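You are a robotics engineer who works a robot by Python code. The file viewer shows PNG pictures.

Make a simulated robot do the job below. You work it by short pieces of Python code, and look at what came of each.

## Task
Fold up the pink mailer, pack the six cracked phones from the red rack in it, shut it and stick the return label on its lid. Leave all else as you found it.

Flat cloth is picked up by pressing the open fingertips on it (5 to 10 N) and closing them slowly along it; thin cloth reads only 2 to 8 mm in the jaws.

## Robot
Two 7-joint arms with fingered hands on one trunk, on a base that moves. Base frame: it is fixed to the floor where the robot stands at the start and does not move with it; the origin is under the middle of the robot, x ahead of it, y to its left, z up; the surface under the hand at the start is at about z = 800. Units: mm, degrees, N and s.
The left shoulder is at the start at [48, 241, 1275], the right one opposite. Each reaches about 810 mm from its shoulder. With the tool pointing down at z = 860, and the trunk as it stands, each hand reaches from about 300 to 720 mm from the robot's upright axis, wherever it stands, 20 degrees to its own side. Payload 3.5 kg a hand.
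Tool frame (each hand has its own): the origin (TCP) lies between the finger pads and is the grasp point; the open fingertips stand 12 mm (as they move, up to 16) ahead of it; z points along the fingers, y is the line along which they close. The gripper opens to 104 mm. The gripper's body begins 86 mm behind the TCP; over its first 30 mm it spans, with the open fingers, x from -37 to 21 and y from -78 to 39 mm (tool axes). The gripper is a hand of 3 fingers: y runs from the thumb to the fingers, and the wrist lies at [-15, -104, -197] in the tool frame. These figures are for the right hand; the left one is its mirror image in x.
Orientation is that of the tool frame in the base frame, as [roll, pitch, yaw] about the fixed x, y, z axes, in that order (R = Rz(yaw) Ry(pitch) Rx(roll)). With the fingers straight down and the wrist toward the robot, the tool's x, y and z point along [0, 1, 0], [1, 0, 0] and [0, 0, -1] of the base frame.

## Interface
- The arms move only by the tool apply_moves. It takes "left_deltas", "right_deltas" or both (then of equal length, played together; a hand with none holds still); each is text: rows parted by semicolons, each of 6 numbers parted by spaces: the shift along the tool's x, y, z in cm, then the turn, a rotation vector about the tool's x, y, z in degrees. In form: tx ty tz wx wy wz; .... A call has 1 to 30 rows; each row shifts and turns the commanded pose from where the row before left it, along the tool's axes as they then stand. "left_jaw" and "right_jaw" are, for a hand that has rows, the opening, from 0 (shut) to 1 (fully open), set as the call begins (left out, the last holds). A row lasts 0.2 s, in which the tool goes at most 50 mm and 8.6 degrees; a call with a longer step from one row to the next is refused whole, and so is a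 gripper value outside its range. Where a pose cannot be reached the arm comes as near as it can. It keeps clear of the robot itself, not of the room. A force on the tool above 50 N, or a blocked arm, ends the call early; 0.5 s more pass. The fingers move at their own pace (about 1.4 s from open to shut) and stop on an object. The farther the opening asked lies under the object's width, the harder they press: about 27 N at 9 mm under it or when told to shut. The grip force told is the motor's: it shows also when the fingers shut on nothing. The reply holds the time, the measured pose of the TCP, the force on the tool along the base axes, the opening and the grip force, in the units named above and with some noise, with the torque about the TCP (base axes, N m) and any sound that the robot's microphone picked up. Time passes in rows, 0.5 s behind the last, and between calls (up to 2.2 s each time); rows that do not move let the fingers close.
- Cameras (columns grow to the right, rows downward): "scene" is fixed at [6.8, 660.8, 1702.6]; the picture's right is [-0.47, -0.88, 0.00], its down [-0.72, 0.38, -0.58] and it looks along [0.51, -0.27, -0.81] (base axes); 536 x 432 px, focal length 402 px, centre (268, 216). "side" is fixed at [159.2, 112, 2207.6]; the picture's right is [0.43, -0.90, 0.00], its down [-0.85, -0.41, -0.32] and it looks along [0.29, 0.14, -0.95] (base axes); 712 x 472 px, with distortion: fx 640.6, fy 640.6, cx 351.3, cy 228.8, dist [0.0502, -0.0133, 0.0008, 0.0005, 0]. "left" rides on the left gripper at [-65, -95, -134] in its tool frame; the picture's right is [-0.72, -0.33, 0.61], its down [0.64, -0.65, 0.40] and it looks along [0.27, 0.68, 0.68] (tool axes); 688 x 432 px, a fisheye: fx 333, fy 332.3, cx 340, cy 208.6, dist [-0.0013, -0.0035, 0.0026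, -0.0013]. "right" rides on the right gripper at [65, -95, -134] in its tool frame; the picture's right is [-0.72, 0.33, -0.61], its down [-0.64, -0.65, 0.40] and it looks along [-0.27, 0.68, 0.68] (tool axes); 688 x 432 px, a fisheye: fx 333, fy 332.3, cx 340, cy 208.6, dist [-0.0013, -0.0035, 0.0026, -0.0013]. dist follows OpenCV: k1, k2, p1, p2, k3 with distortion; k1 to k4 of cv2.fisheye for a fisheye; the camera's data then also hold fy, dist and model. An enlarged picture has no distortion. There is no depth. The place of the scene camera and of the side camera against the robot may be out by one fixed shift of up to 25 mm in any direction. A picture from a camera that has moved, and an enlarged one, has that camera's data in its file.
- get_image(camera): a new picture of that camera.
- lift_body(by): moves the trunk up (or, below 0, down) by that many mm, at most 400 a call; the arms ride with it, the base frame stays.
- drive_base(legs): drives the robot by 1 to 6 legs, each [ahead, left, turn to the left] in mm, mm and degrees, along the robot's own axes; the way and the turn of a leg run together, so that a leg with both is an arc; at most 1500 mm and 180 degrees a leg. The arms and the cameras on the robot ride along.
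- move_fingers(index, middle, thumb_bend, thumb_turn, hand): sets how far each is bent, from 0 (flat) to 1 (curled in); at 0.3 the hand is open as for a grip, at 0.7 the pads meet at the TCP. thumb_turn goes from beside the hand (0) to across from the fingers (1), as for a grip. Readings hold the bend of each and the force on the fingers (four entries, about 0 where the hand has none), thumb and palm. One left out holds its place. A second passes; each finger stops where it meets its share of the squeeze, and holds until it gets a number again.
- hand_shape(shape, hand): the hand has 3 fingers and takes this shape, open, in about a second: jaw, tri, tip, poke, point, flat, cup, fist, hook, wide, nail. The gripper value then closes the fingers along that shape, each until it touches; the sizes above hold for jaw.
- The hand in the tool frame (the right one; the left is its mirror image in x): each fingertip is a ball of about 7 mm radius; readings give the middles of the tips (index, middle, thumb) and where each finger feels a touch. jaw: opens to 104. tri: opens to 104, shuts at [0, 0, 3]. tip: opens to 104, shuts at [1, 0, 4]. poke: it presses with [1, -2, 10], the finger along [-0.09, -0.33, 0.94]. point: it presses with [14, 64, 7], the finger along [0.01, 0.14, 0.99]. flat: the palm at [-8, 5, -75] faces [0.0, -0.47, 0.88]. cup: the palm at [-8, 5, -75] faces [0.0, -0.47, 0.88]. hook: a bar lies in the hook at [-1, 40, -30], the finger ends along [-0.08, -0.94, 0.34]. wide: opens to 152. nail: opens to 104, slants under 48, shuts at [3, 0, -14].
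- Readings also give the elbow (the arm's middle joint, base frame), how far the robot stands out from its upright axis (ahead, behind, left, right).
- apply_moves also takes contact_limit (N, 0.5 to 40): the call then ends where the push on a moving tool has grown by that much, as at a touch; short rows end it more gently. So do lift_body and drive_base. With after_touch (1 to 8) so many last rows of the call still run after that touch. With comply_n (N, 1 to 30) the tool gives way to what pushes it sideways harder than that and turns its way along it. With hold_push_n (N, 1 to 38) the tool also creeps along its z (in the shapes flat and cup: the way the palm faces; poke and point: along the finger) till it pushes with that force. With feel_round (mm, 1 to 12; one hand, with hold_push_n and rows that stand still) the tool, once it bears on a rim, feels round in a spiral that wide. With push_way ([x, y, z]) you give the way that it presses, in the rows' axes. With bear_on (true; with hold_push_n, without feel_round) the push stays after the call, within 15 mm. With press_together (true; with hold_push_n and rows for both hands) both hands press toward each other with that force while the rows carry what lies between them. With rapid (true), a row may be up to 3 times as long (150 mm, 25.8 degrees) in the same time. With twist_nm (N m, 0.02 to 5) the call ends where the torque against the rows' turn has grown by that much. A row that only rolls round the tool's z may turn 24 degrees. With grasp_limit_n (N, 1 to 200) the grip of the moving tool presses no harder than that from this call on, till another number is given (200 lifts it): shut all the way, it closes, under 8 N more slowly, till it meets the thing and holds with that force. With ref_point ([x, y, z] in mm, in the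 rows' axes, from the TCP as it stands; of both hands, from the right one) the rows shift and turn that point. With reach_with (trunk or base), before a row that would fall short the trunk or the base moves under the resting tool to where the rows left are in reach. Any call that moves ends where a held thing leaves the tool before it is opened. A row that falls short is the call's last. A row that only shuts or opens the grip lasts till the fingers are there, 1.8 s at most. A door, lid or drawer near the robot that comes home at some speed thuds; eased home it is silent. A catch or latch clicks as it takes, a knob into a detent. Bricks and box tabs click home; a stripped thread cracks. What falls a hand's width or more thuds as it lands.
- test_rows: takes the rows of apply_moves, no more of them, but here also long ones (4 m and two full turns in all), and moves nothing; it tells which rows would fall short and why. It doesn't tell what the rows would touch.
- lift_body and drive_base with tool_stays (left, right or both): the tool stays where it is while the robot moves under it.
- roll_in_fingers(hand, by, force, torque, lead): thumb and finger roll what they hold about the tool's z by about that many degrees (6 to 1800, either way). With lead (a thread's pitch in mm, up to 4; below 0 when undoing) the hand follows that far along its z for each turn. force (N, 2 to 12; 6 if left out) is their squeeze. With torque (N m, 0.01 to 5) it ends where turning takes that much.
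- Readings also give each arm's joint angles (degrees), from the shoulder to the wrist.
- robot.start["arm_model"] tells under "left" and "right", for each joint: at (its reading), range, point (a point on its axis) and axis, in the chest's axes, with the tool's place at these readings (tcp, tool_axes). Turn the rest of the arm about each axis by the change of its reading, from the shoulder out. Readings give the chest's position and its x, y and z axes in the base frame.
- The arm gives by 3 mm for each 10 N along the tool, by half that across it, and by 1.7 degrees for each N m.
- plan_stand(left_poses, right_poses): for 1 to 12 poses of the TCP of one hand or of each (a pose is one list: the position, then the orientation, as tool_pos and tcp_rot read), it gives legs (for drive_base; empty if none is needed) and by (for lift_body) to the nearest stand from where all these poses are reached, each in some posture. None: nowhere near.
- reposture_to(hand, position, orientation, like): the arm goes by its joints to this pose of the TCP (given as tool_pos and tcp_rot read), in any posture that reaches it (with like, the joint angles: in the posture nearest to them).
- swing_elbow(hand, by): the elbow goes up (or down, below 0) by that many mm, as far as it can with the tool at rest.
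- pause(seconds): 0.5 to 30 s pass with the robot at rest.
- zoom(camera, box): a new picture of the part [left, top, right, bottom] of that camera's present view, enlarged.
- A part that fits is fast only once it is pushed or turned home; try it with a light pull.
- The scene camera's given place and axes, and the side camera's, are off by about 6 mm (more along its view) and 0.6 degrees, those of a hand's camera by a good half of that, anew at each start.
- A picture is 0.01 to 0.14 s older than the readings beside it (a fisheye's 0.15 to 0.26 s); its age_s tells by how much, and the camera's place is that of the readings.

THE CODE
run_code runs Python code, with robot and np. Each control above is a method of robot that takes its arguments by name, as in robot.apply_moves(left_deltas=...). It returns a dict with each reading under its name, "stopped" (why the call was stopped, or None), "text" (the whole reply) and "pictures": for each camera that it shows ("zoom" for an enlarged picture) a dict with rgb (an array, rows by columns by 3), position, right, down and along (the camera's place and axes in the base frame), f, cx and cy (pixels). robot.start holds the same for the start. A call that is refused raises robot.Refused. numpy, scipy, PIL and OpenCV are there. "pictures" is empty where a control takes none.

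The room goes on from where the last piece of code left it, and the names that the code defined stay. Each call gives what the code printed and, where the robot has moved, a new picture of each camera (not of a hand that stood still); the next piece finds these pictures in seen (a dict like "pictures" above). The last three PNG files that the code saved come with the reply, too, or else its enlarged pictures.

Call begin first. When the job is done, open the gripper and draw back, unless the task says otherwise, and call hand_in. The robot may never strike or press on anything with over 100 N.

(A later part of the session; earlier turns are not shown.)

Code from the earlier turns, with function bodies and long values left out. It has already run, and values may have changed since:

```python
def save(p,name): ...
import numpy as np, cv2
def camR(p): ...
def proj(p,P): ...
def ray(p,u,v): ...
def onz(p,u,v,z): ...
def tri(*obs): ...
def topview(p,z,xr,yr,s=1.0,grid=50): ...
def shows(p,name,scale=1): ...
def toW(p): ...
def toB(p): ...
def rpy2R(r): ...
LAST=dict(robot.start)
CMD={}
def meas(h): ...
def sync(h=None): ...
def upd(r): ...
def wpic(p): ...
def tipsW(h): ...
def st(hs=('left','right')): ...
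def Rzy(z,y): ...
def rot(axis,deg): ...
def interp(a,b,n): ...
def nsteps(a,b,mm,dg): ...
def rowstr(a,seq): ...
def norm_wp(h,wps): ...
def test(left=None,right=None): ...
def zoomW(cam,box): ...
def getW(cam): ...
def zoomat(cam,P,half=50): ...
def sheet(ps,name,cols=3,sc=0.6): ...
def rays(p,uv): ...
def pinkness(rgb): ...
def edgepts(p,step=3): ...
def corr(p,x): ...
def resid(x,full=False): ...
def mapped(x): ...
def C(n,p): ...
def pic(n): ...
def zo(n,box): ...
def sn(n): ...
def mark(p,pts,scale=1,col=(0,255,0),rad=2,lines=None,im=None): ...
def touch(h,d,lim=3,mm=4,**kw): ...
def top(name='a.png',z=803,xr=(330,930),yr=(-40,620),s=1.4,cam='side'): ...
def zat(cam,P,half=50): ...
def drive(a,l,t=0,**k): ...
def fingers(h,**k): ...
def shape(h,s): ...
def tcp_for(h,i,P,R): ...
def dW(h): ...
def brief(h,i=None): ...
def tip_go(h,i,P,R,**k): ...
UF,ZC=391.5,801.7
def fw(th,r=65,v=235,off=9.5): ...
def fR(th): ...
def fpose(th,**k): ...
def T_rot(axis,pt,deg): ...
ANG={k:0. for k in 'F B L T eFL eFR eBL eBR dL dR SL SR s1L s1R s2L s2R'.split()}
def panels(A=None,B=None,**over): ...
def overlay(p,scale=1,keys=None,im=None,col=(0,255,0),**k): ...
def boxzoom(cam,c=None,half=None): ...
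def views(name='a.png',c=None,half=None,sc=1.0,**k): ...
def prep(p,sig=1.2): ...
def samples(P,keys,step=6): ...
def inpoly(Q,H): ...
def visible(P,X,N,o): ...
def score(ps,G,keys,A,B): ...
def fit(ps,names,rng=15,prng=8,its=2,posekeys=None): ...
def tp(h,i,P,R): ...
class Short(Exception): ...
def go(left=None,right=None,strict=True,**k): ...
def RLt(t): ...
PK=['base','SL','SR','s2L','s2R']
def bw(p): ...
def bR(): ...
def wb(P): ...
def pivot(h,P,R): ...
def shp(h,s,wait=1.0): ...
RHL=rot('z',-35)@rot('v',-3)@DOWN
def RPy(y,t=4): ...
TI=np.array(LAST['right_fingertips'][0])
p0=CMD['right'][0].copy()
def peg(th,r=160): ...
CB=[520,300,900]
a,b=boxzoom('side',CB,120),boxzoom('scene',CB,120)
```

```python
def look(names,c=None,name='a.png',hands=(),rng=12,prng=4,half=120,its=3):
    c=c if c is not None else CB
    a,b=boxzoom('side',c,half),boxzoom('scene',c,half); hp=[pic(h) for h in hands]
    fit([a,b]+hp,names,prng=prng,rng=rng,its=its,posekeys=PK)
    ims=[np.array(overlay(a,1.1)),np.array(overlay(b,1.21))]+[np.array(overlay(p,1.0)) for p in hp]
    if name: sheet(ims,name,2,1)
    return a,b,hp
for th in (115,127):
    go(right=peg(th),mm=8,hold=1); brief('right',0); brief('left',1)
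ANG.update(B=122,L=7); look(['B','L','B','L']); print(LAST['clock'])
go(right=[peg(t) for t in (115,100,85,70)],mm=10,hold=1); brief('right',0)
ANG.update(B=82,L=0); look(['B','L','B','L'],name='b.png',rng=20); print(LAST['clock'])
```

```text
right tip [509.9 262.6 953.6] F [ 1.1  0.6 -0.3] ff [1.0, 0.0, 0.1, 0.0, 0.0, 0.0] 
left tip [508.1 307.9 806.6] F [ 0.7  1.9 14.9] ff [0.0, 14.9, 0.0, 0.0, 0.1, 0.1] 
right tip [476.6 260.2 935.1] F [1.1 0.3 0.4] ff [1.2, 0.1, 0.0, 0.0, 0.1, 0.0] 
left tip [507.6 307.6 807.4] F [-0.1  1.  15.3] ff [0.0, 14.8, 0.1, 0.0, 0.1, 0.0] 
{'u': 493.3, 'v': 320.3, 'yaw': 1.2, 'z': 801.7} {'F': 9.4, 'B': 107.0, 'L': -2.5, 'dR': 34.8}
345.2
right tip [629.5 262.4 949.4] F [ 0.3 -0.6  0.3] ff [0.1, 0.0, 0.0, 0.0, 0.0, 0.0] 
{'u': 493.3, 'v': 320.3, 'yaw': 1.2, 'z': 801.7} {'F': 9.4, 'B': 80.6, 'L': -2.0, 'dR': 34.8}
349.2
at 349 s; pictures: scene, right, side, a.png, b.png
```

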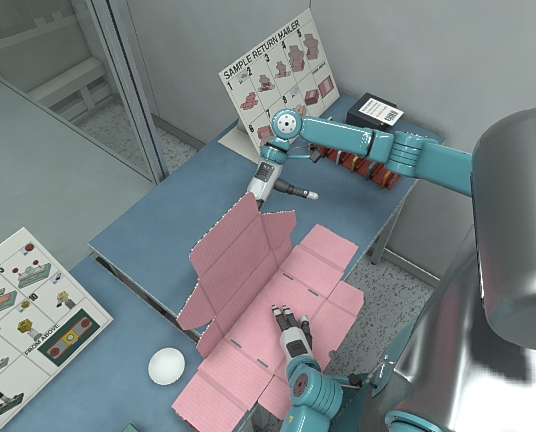

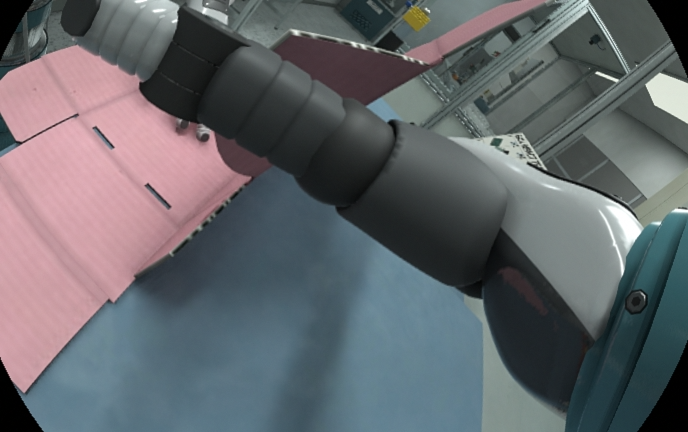

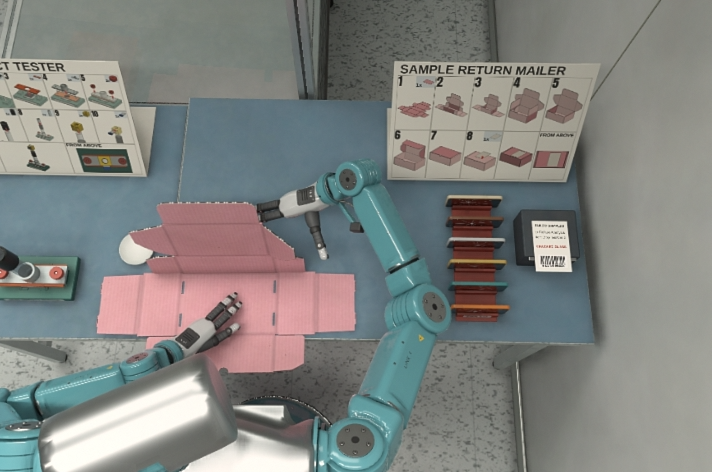

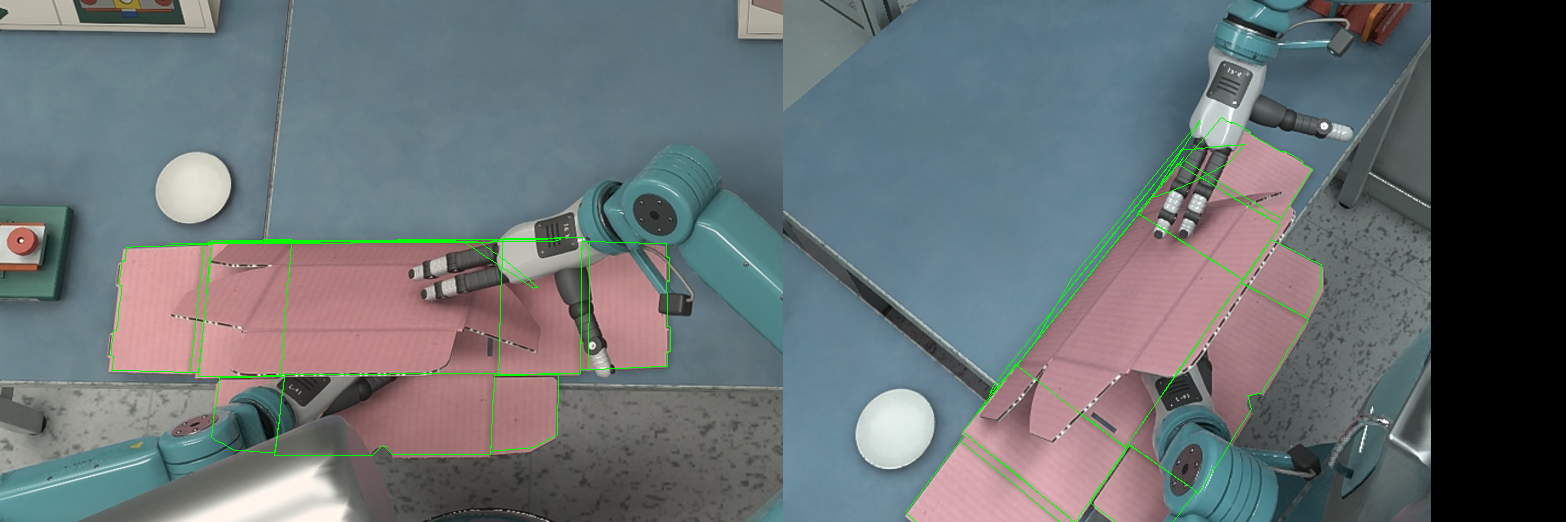

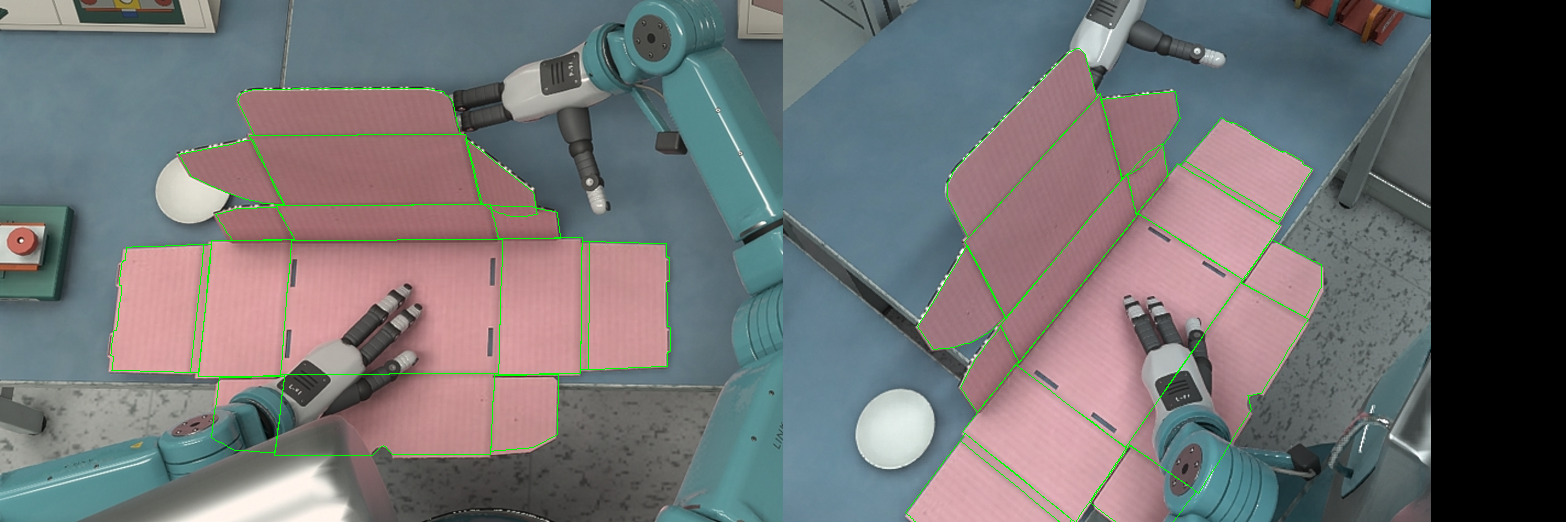

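```python
upd(robot.pause(seconds=10)); look(['B','L','B','L'],name=None,rng=6)
go(right=[peg(t) for t in (85,100,115,127)],mm=10); 
go(right=peg(136),mm=5,hold=3); brief('right',0); brief('left',1)
ANG.update(B=131,L=7); look(['B','L','B','L'],rng=4,name='a.png')
go(right=[peg(t) for t in (127,115,100,85,70)],mm=10,hold=1); brief('right',0)
ANG.update(B=88,L=0); look(['B','L','B','L'],name='b.png',rng=10); print(LAST['clock'])
```

```text
{'u': 493.3, 'v': 320.3, 'yaw': 1.2, 'z': 801.7} {'F': 9.4, 'B': 80.6, 'L': -1.8, 'dR': 34.8}
right tip [459.5 262.3 921.5] F [1.9 0.2 0.2] ff [1.1, 0.0, 0.1, 0.1, 0.0, 0.1] 
left tip [507.8 308.  806.8] F [ 0.1  0.5 15.6] ff [0.0, 14.5, 0.0, 0.0, 0.1, 0.0] 
{'u': 493.3, 'v': 320.3, 'yaw': 1.2, 'z': 801.7} {'F': 9.4, 'B': 129.9, 'L': 6.6, 'dR': 34.8}
dev right [-2.5  0.4  1.8]
right tip [627.4 261.7 951.3] F [-0.   0.4  0.5] ff [0.1, 0.0, 0.0, 0.1, 0.0, 0.0] 
{'u': 493.3, 'v': 320.3, 'yaw': 1.2, 'z': 801.7} {'F': 9.4, 'B': 98.3, 'L': 0.7, 'dR': 34.8}
369.9
at 370 s; pictures: scene, side, a.png, b.png
```

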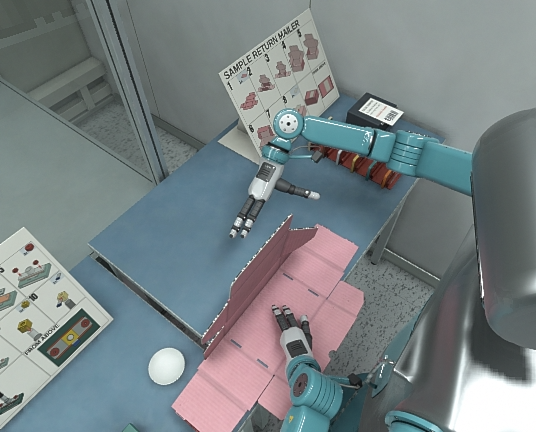

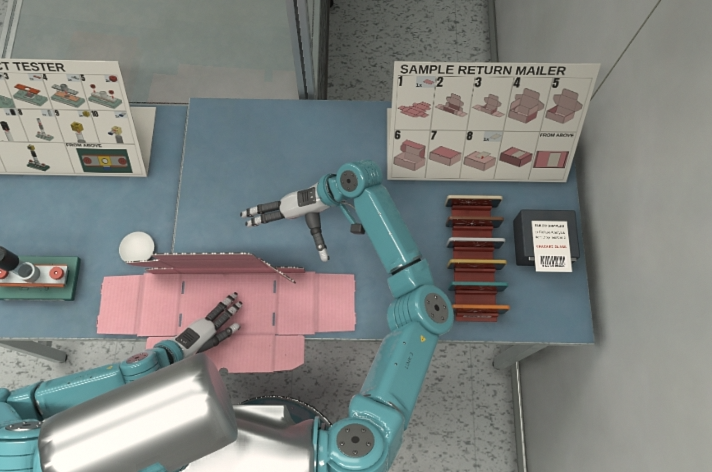

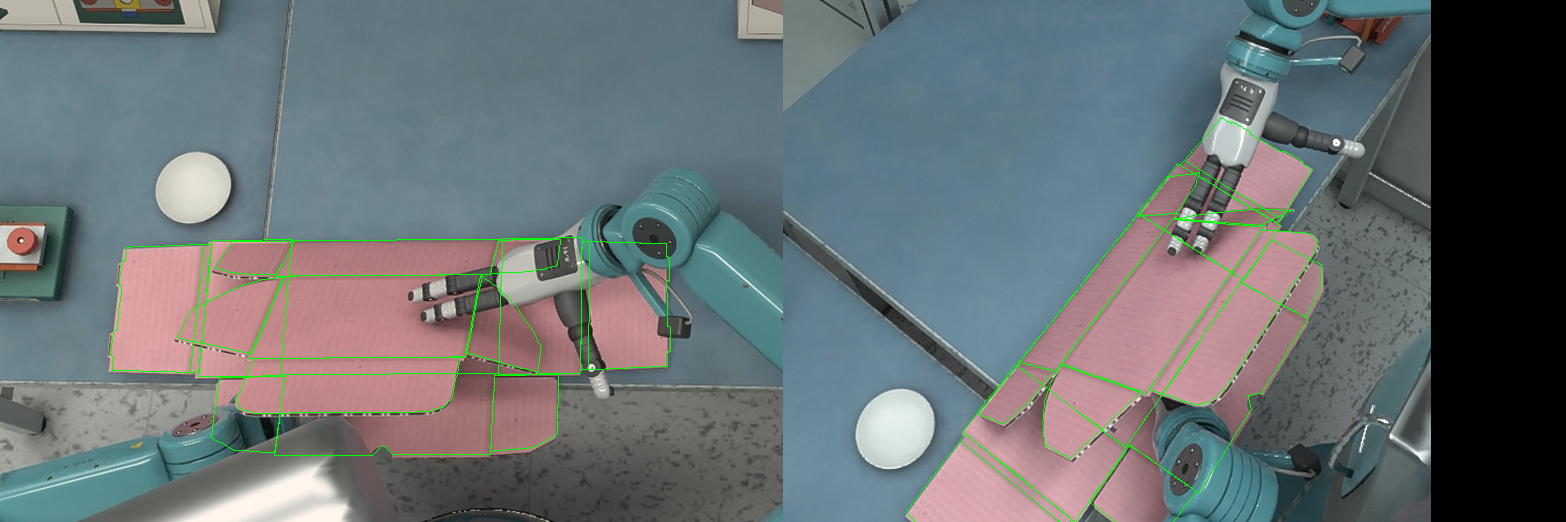

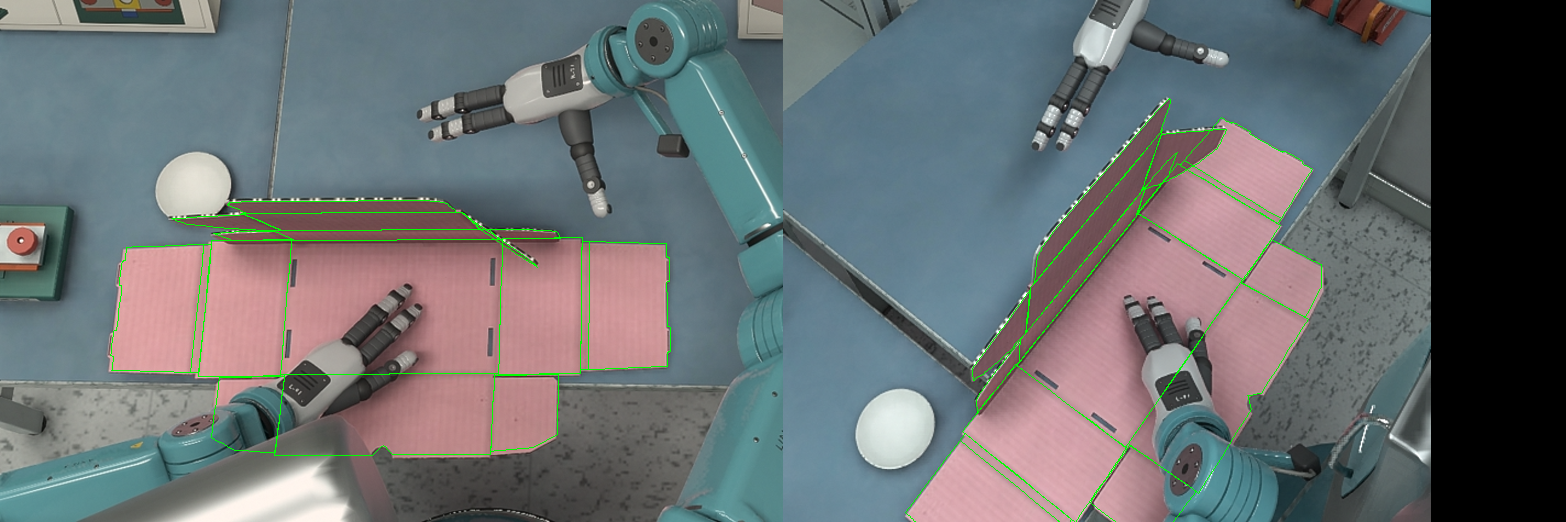

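```python
def lidframe(B=None,L=None):
    B=ANG['B'] if B is None else B; L=ANG['L'] if L is None else L
    b=np.radians(B); l=np.radians(B+L)
    o=bw([70+83*np.cos(b),0,ZC+83*np.sin(b)]); up=bR()@np.array([np.cos(l),0,np.sin(l)]); back=bR()@np.array([np.sin(l),0,-np.cos(l)]); lf=bR()@np.array([0,1.,0])
    return o,up,back,lf
def flap_pinch(d,s=52,h=88,side=-1,B=None,L=None,lift=0):
    o,up,back,lf=lidframe(B,L); t=np.radians(d)
    dirn=side*lf*np.cos(t)-back*np.sin(t); n=back*np.cos(t)+side*lf*np.sin(t)
    return (o+up*(h+lift)+side*97*lf+s*dirn, Rzy(-up,n))
go(right=(meas('right')[0]+[20,-110,20],None))
shp('right','jaw',1.0)
w0=flap_pinch(35,lift=50); print(w0[0],w0[1])
test(right=[(w0[0]+[20,-90,0],rot('z',20)@w0[1]),w0,flap_pinch(35),flap_pinch(-5),flap_pinch(-50)]); st('right')
```

```text
right jaw [0.3, 0.3, 0.17, 0.97] [[6.4, 59.1, 2.9], [-11.3, 59.8, 3.5], [0.1, -59.8, 0.5]]
[ 503.1  180.8 1015.5] [[ 0.5  0.8  0.2]
 [ 0.8 -0.6  0. ]
 [ 0.1  0.1 -1. ]]
right hand would fall short: row 1, 2 (row 1: joint 4 at its end (1 is at the shoulder); short by 19.0 mm and 11.0 degrees; another posture of the arm reaches the last pose; with reach_with the robot looks for a place from which the rows are in reach)
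right fingertips at the last pose, as now bent (base frame): [[457.0, 476.0, 979.0], [473.0, 472.0, 980.0], [434.0, 360.0, 970.0]]
right p [666.3  61.4 927.9] z [-0.01, 0.17, -0.98] y [-0.08, 0.98, 0.18] F [0.5 0.8 0.8] w 101.9 gf 0.1 ff [0.1, 0.0, 0.0, 0.0, 0.0, 0.0] jaw
   tips [[654.9, 119.3, 935.4], [672.5, 121.6, 934.9], [671.2, 2.8, 916.9]] q [68.6, 32.8, -43.9, 56.0, 100.3, -91.3, -80.2] elb [ 416.2 -103.1 1081.1]
t 373.6 stopped None
at 374 s; pictures: scene, right, side
```

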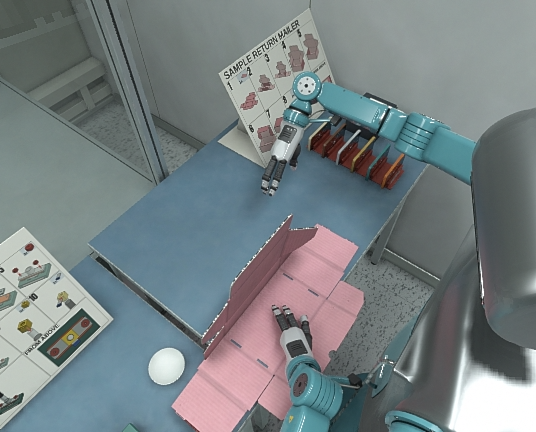

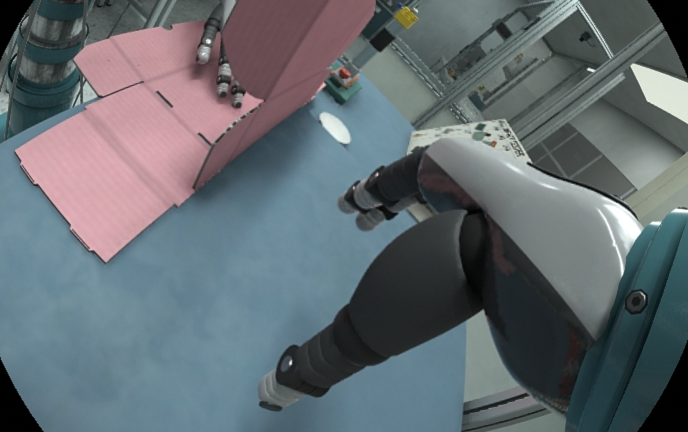

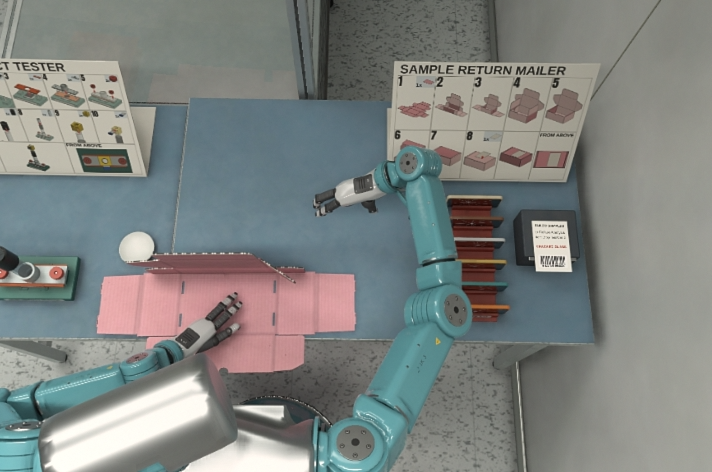

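```python
drive(-100,0,tool_stays='both'); sync(); st()
test(right=[(w0[0]+[60,-100,-30],rot('z',50)@w0[1]),(w0[0]+[0,-70,0],w0[1]),w0,flap_pinch(35),flap_pinch(-5),flap_pinch(-50)])
```

```text
base [ 65.8 283.3] -0.3 None
left p [416.6 357.4 775.6] z [0.09, -0.07, -0.99] y [0.82, -0.57, 0.11] F [-0.1  1.8 15.3] w 95.8 gf 0.0 ff [0.1, 15.1, 0.1, 0.1, 0.0, 0.0] flat
   tips [[486.5, 295.8, 811.5], [508.1, 307.1, 806.3], [435.1, 295.6, 829.3]] q [26.5, 41.3, -67.3, 127.1, 3.7, -60.3, 44.4] elb [222.8 707.9 965.8]
right p [666.6  62.7 929.3] z [-0.01, 0.17, -0.98] y [-0.08, 0.98, 0.18] F [-0.3  0.1 -0.7] w 101.7 gf 0.1 ff [0.0, 0.0, 0.0, 0.0, 0.0, 0.0] jaw
   tips [[655.2, 120.6, 936.8], [672.7, 122.9, 936.3], [671.5, 4.1, 918.3]] q [79.8, 21.1, -46.1, 26.4, 96.6, -94.6, -94.2] elb [ 415.1  -46.6 1121.3]
t 375.2 stopped None
every row is in reach
right fingertips at the last pose, as now bent (base frame): [[455.0, 475.0, 979.0], [471.0, 471.0, 980.0], [432.0, 358.0, 970.0]]
at 375 s; pictures: scene, side
```

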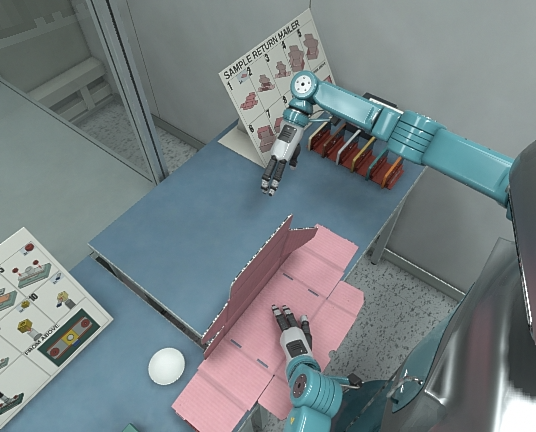

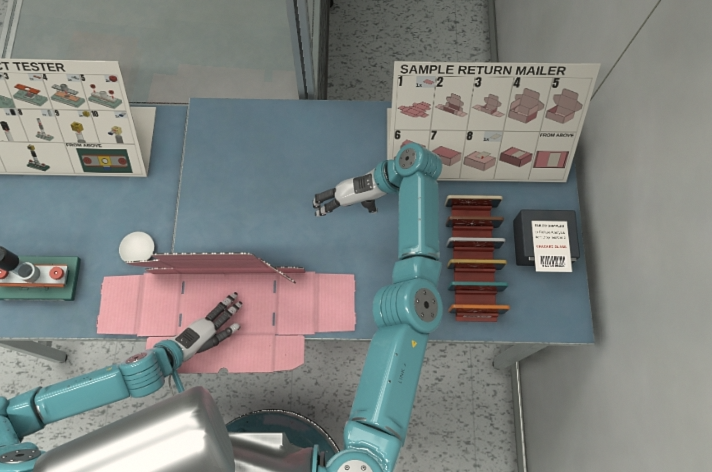

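```python
go(right=[(w0[0]+[70,-120,-20],rot('z',60)@w0[1]),(w0[0]+[0,-70,0],w0[1])],right_jaw=0.4)
go(right=w0,mm=15); look(['u','v','B','L','dR'],rng=5,hands=('right',))
go(right=flap_pinch(ANG['dR']),mm=10,hold=1); st('right')
shows(pic('right'),'b.png',1.3)
```

```text
{'u': 493.3, 'v': 320.2, 'yaw': 1.2, 'z': 801.7} {'F': 9.4, 'B': 98.3, 'L': 0.2, 'dR': 33.1}
right p [515.1 179.5 967.9] z [0.15, 0.01, -0.99] y [0.84, -0.53, 0.12] F [-0.1  0.3  0.4] w 41.8 gf 0.1 ff [0.1, 0.1, 0.0, 0.1, 0.0, 0.0] jaw
   tips [[542.5, 169.5, 968.0], [534.0, 156.1, 966.7], [492.3, 194.7, 961.5]] q [109.6, 21.3, -111.0, 126.2, 56.1, -100.2, 139.6] elb [ 420.7  -38.9 1244.5]
t 382.9 stopped None
at 383 s; pictures: scene, right, side, a.png, b.png
```

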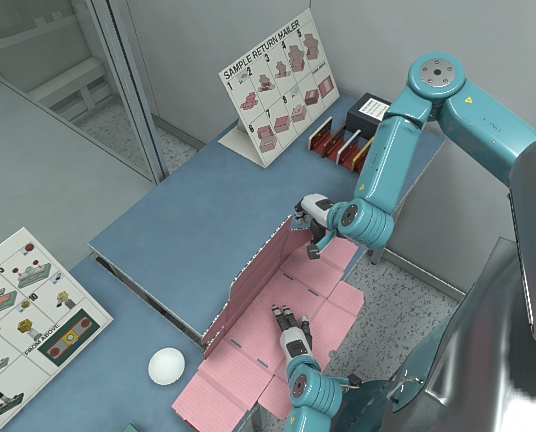

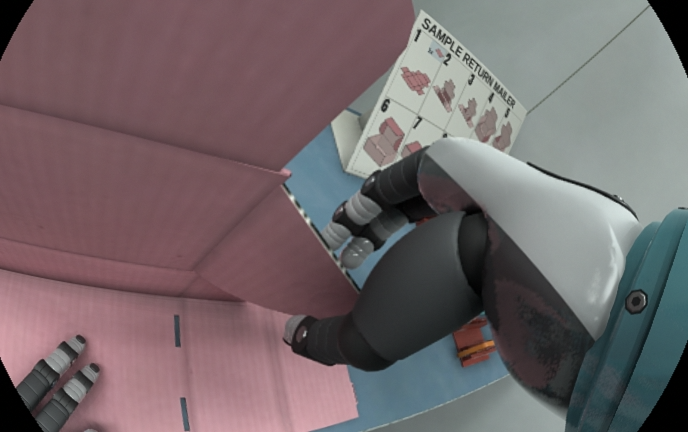

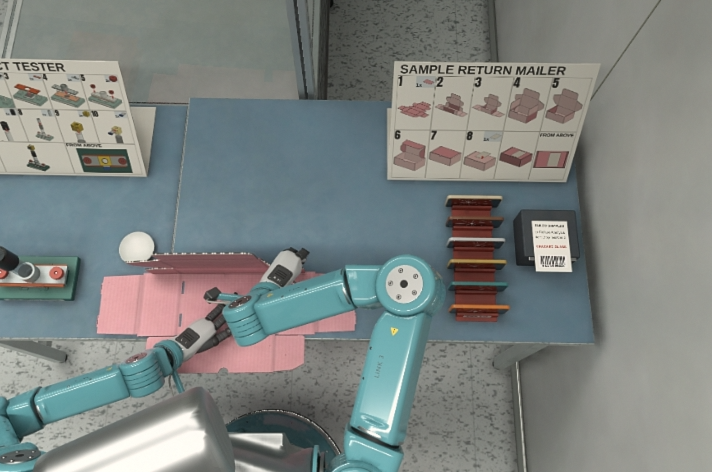

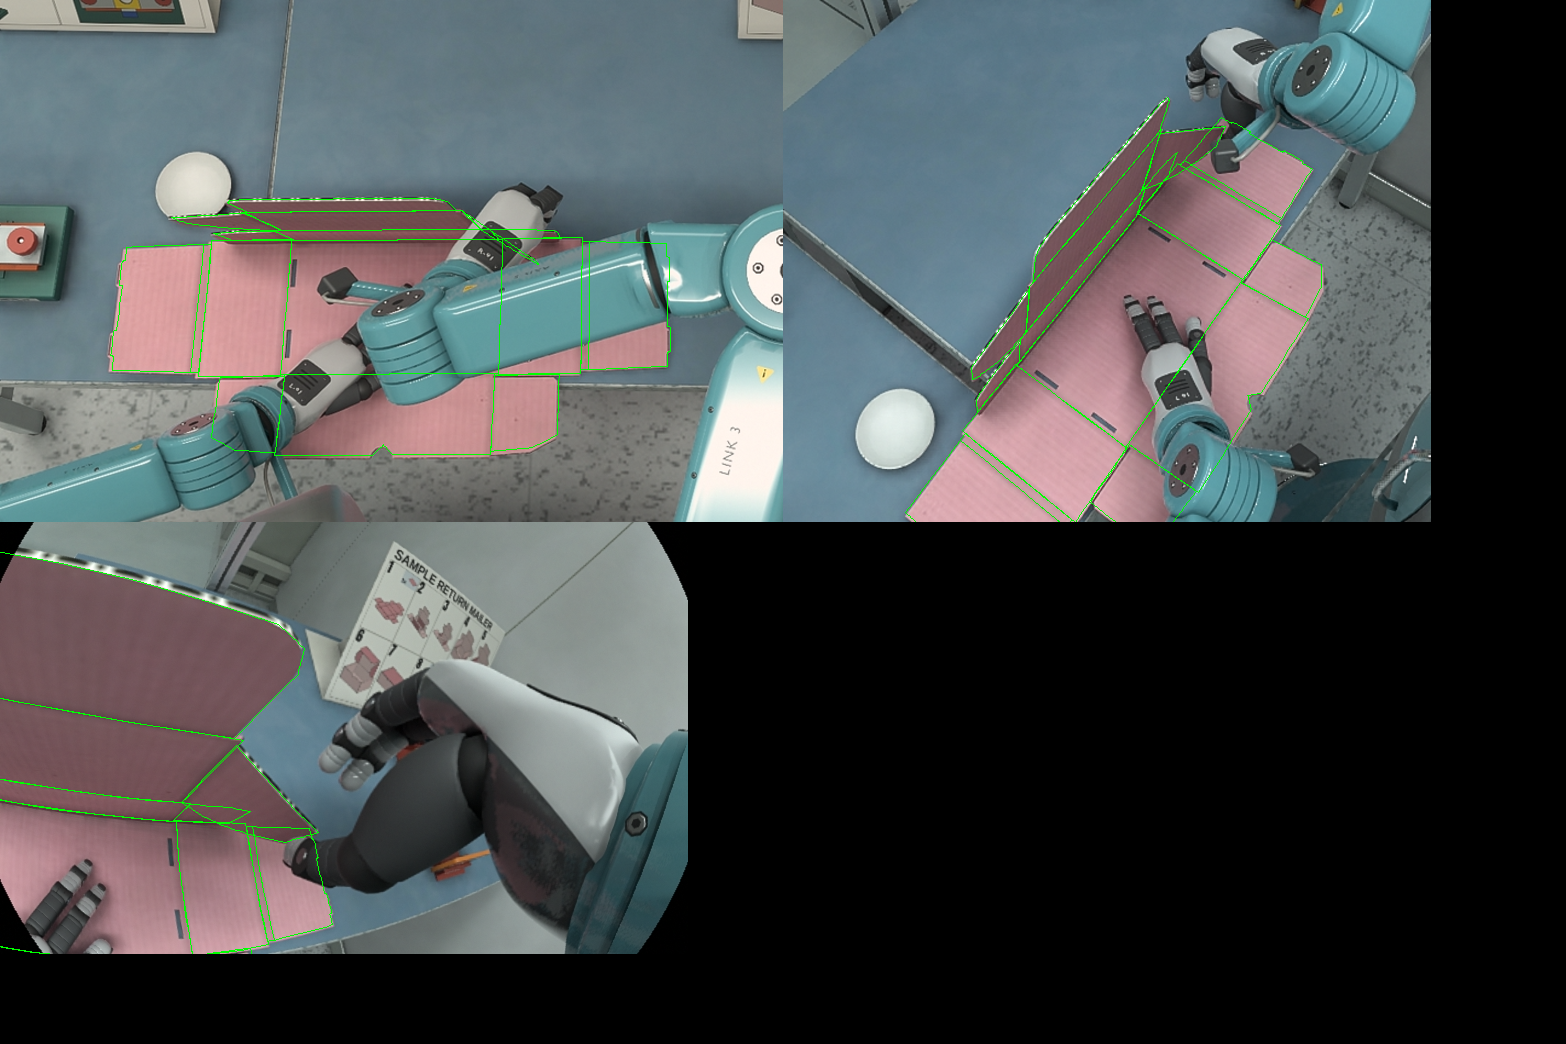

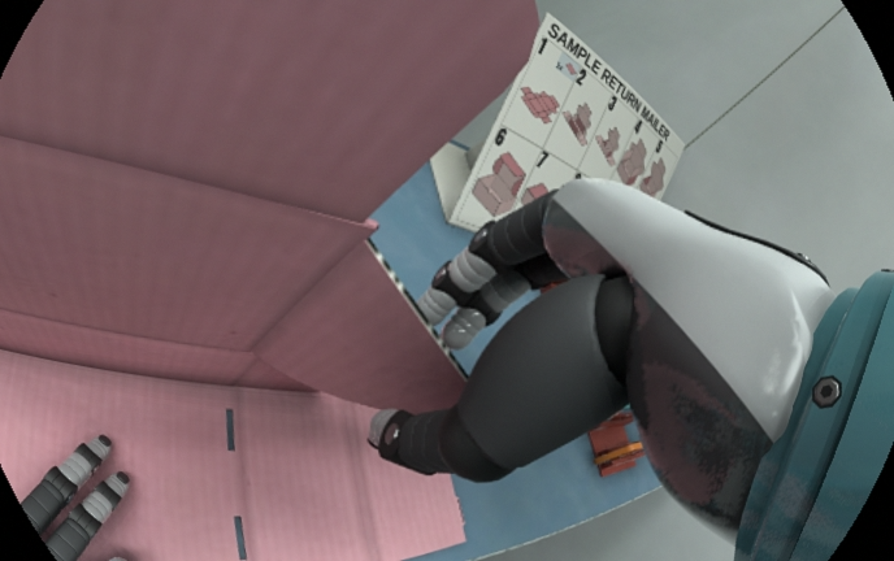

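```python
go(right=CMD['right'],right_jaw=0.0,grasp_limit_n=18,hold=4); st('right')
go(right=[flap_pinch(d) for d in (20,5,-10,-25,-40,-52)],dg=5,mm=8,hold=3,auto=False); brief('right'); print(LAST['right_torque'])
ANG['dR']=-45; look(['B','L','dR','B','L','dR'],rng=12,hands=('right',))
go(right=[flap_pinch(d) for d in (-40,-25,-10)],dg=5,mm=8,auto=False)
go(right=[flap_pinch(-10,B=B_,L=l) for B_,l in ((90,-1),(80,-3),(70,-5),(60,-7))],dg=4,mm=10,hold=3,auto=False); brief('right'); brief('left',1)
go(right=[flap_pinch(-10,B=B_,L=l) for B_,l in ((70,-4),(80,-2),(89,0))],dg=4,mm=10,auto=False)
go(right=CMD['right'],right_jaw=0.5,hold=4,auto=False); brief('right')
ANG.update(dR=-8,B=90,L=0); look(['B','L','dR','B','L','dR'],rng=12,hands=('right',),name='b.png');
```

```text
right p [512.8 179.9 966.3] z [0.14, 0.0, -0.99] y [0.84, -0.52, 0.12] F [ 0.6 -0.7 -0.3] w 7.5 gf 0.0 ff [0.0, 0.0, 0.0, 0.0, 0.0, 0.1] jaw
   tips [[527.2, 177.7, 964.2], [515.2, 164.7, 961.4], [503.1, 186.0, 962.4]] q [109.5, 21.2, -111.1, 126.4, 56.1, -100.1, 139.3] elb [ 422.1  -40.6 1240.7]
t 384.4 stopped None
right tcp [581.2 192.9 976.5] F [-0.4 -2.1 -0.6] ff [9.9, 7.3, 0.1, 0.0, 18.9, 0.1] 
[0.0, -0.04, 0.0]
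{'u': 493.3, 'v': 320.2, 'yaw': 1.2, 'z': 801.7} {'F': 9.4, 'B': 98.7, 'L': 0.2, 'dR': -52.6}
right tcp [668.  177.2 937.4] F [0.3 0.3 0.6] ff [9.1, 8.8, 0.0, 0.0, 17.9, 0.0] 
left tip [510.2 308.9 807.2] F [ 0.5  0.2 13.7] ff [0.0, 13.2, 0.0, 0.1, 0.1, 0.1] 
right tcp [578.6 174.8 972.2] F [ 0.9  0.9 -0.4] ff [0.1, 0.0, 0.0, 0.0, 0.0, 0.0] 
{'u': 493.3, 'v': 320.2, 'yaw': 1.2, 'z': 801.7} {'F': 9.4, 'B': 83.2, 'L': 0.0, 'dR': -17.1}
at 401 s; pictures: scene, right, side, a.png, b.png
```

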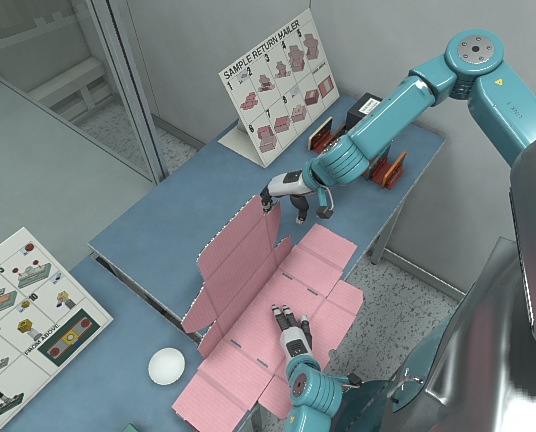

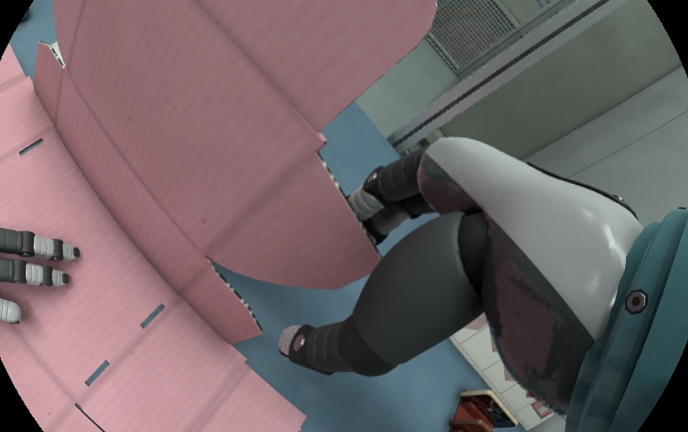

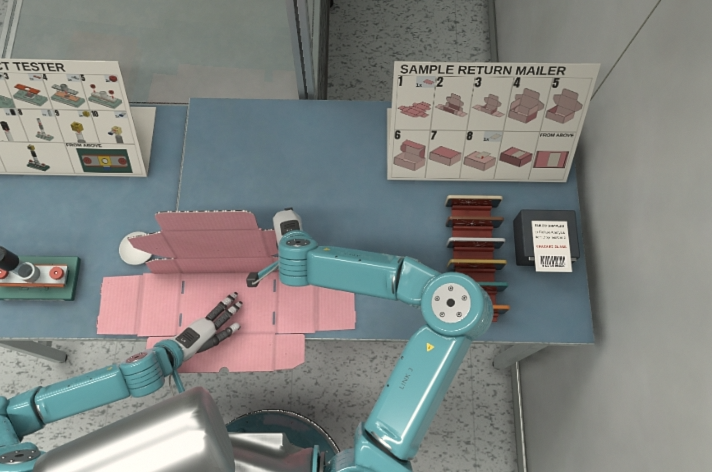

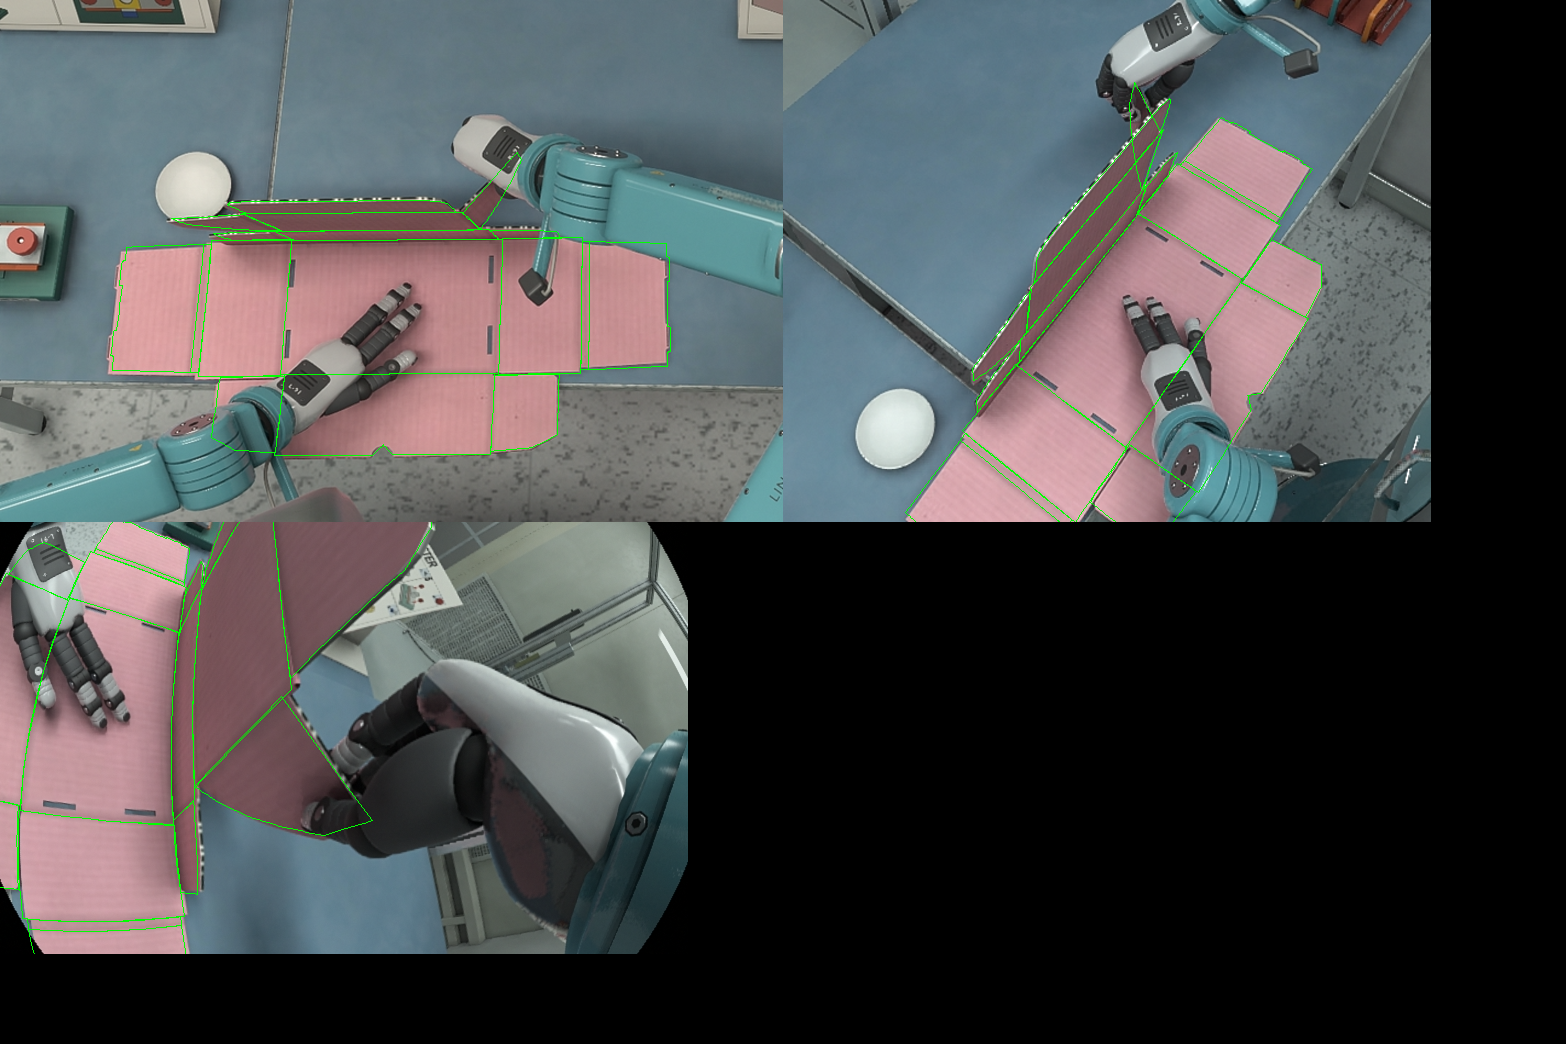

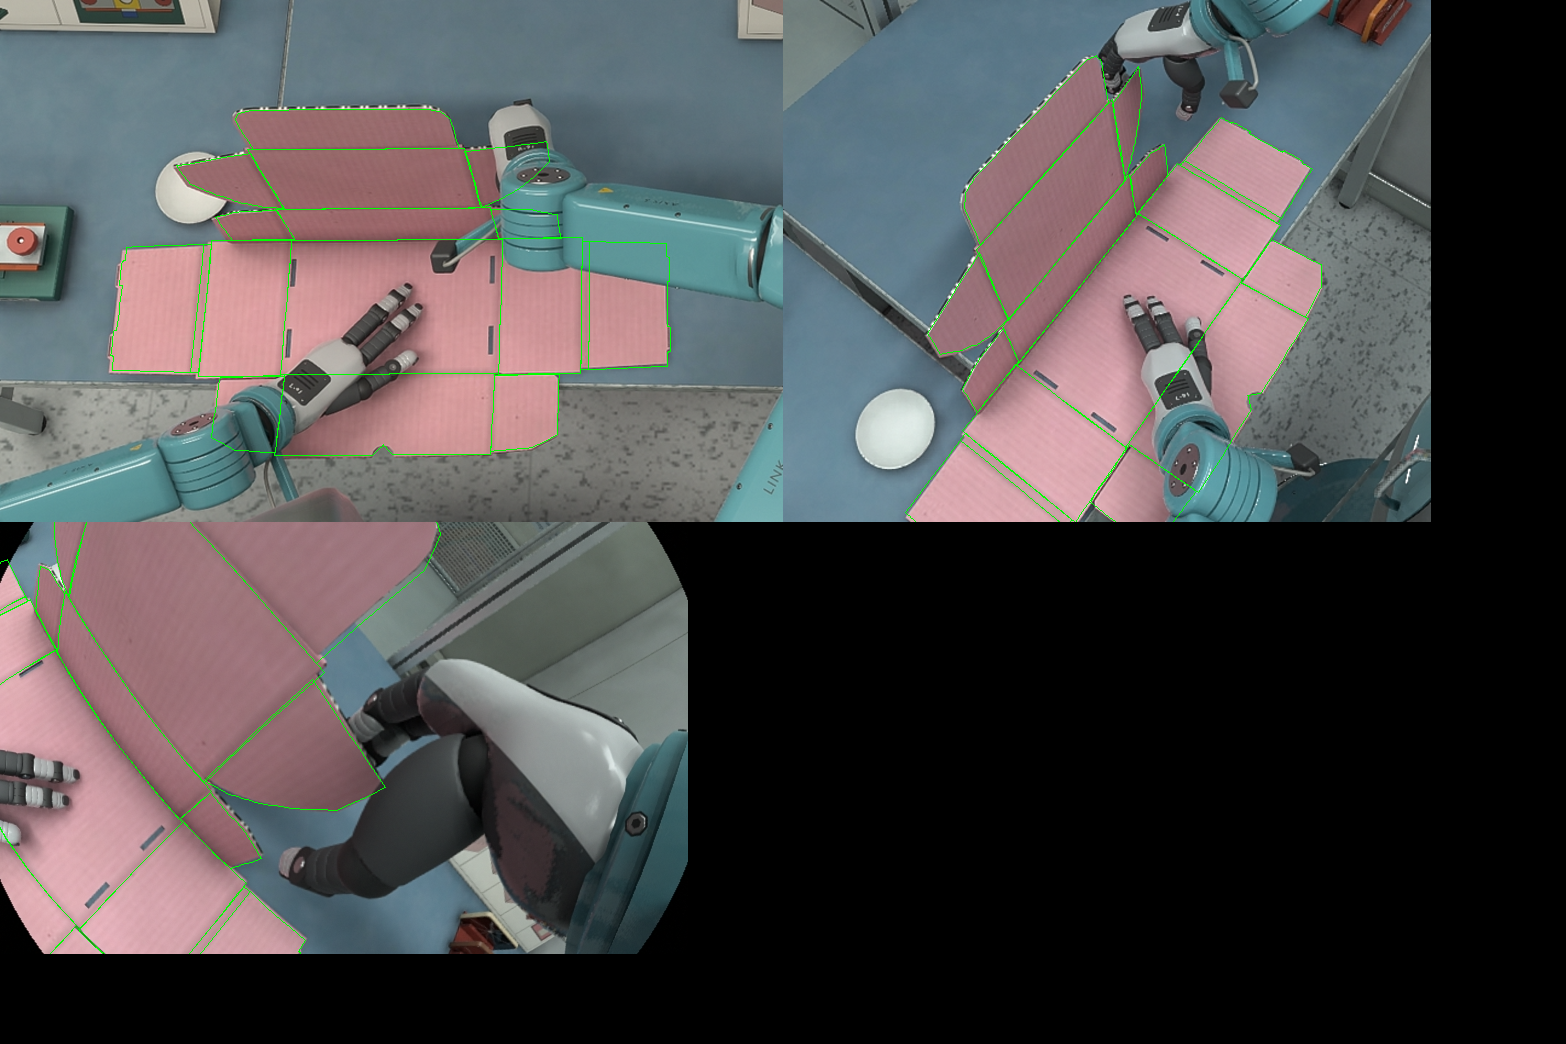

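```python
def setB(Bmax,d=-15):
    go(right=flap_pinch(d,B=ANG['B'],L=0),mm=8)
    go(right=CMD['right'],right_jaw=0.0,grasp_limit_n=18,hold=6,auto=False)
    go(right=[flap_pinch(d,B=B_,L=(B_-88)*0.2) for B_ in np.linspace(ANG['B'],Bmax,4)[1:]],dg=4,mm=12,hold=3,auto=False); brief('right')
    go(right=[flap_pinch(d,B=B_,L=(B_-88)*0.2) for B_ in np.linspace(Bmax,88,4)[1:]],dg=4,mm=12,auto=False)
    go(right=CMD['right'],right_jaw=0.6,hold=6,auto=False); brief('right')
    ANG.update(B=87); look(['B','L','dR','B','L','dR'],rng=8,hands=('right',),name='b.png')
setB(113)
```

```text
dev right [2.8 0.3 1.3]
right tcp [507.2 173.4 963.4] F [ 1.1 -2.2 -2.6] ff [9.7, 6.9, 0.1, 0.0, 16.5, 0.0] 
dev right [2.9 0.7 1. ]
right tcp [588.6 175.5 973.1] F [-0.   0.7 -0.8] ff [0.0, 0.0, 0.0, 0.0, 0.0, 0.0] 
{'u': 493.3, 'v': 320.2, 'yaw': 1.2, 'z': 801.7} {'F': 9.4, 'B': 82.4, 'L': -0.8, 'dR': -15.5}
at 414 s; pictures: scene, right, side, b.png
```

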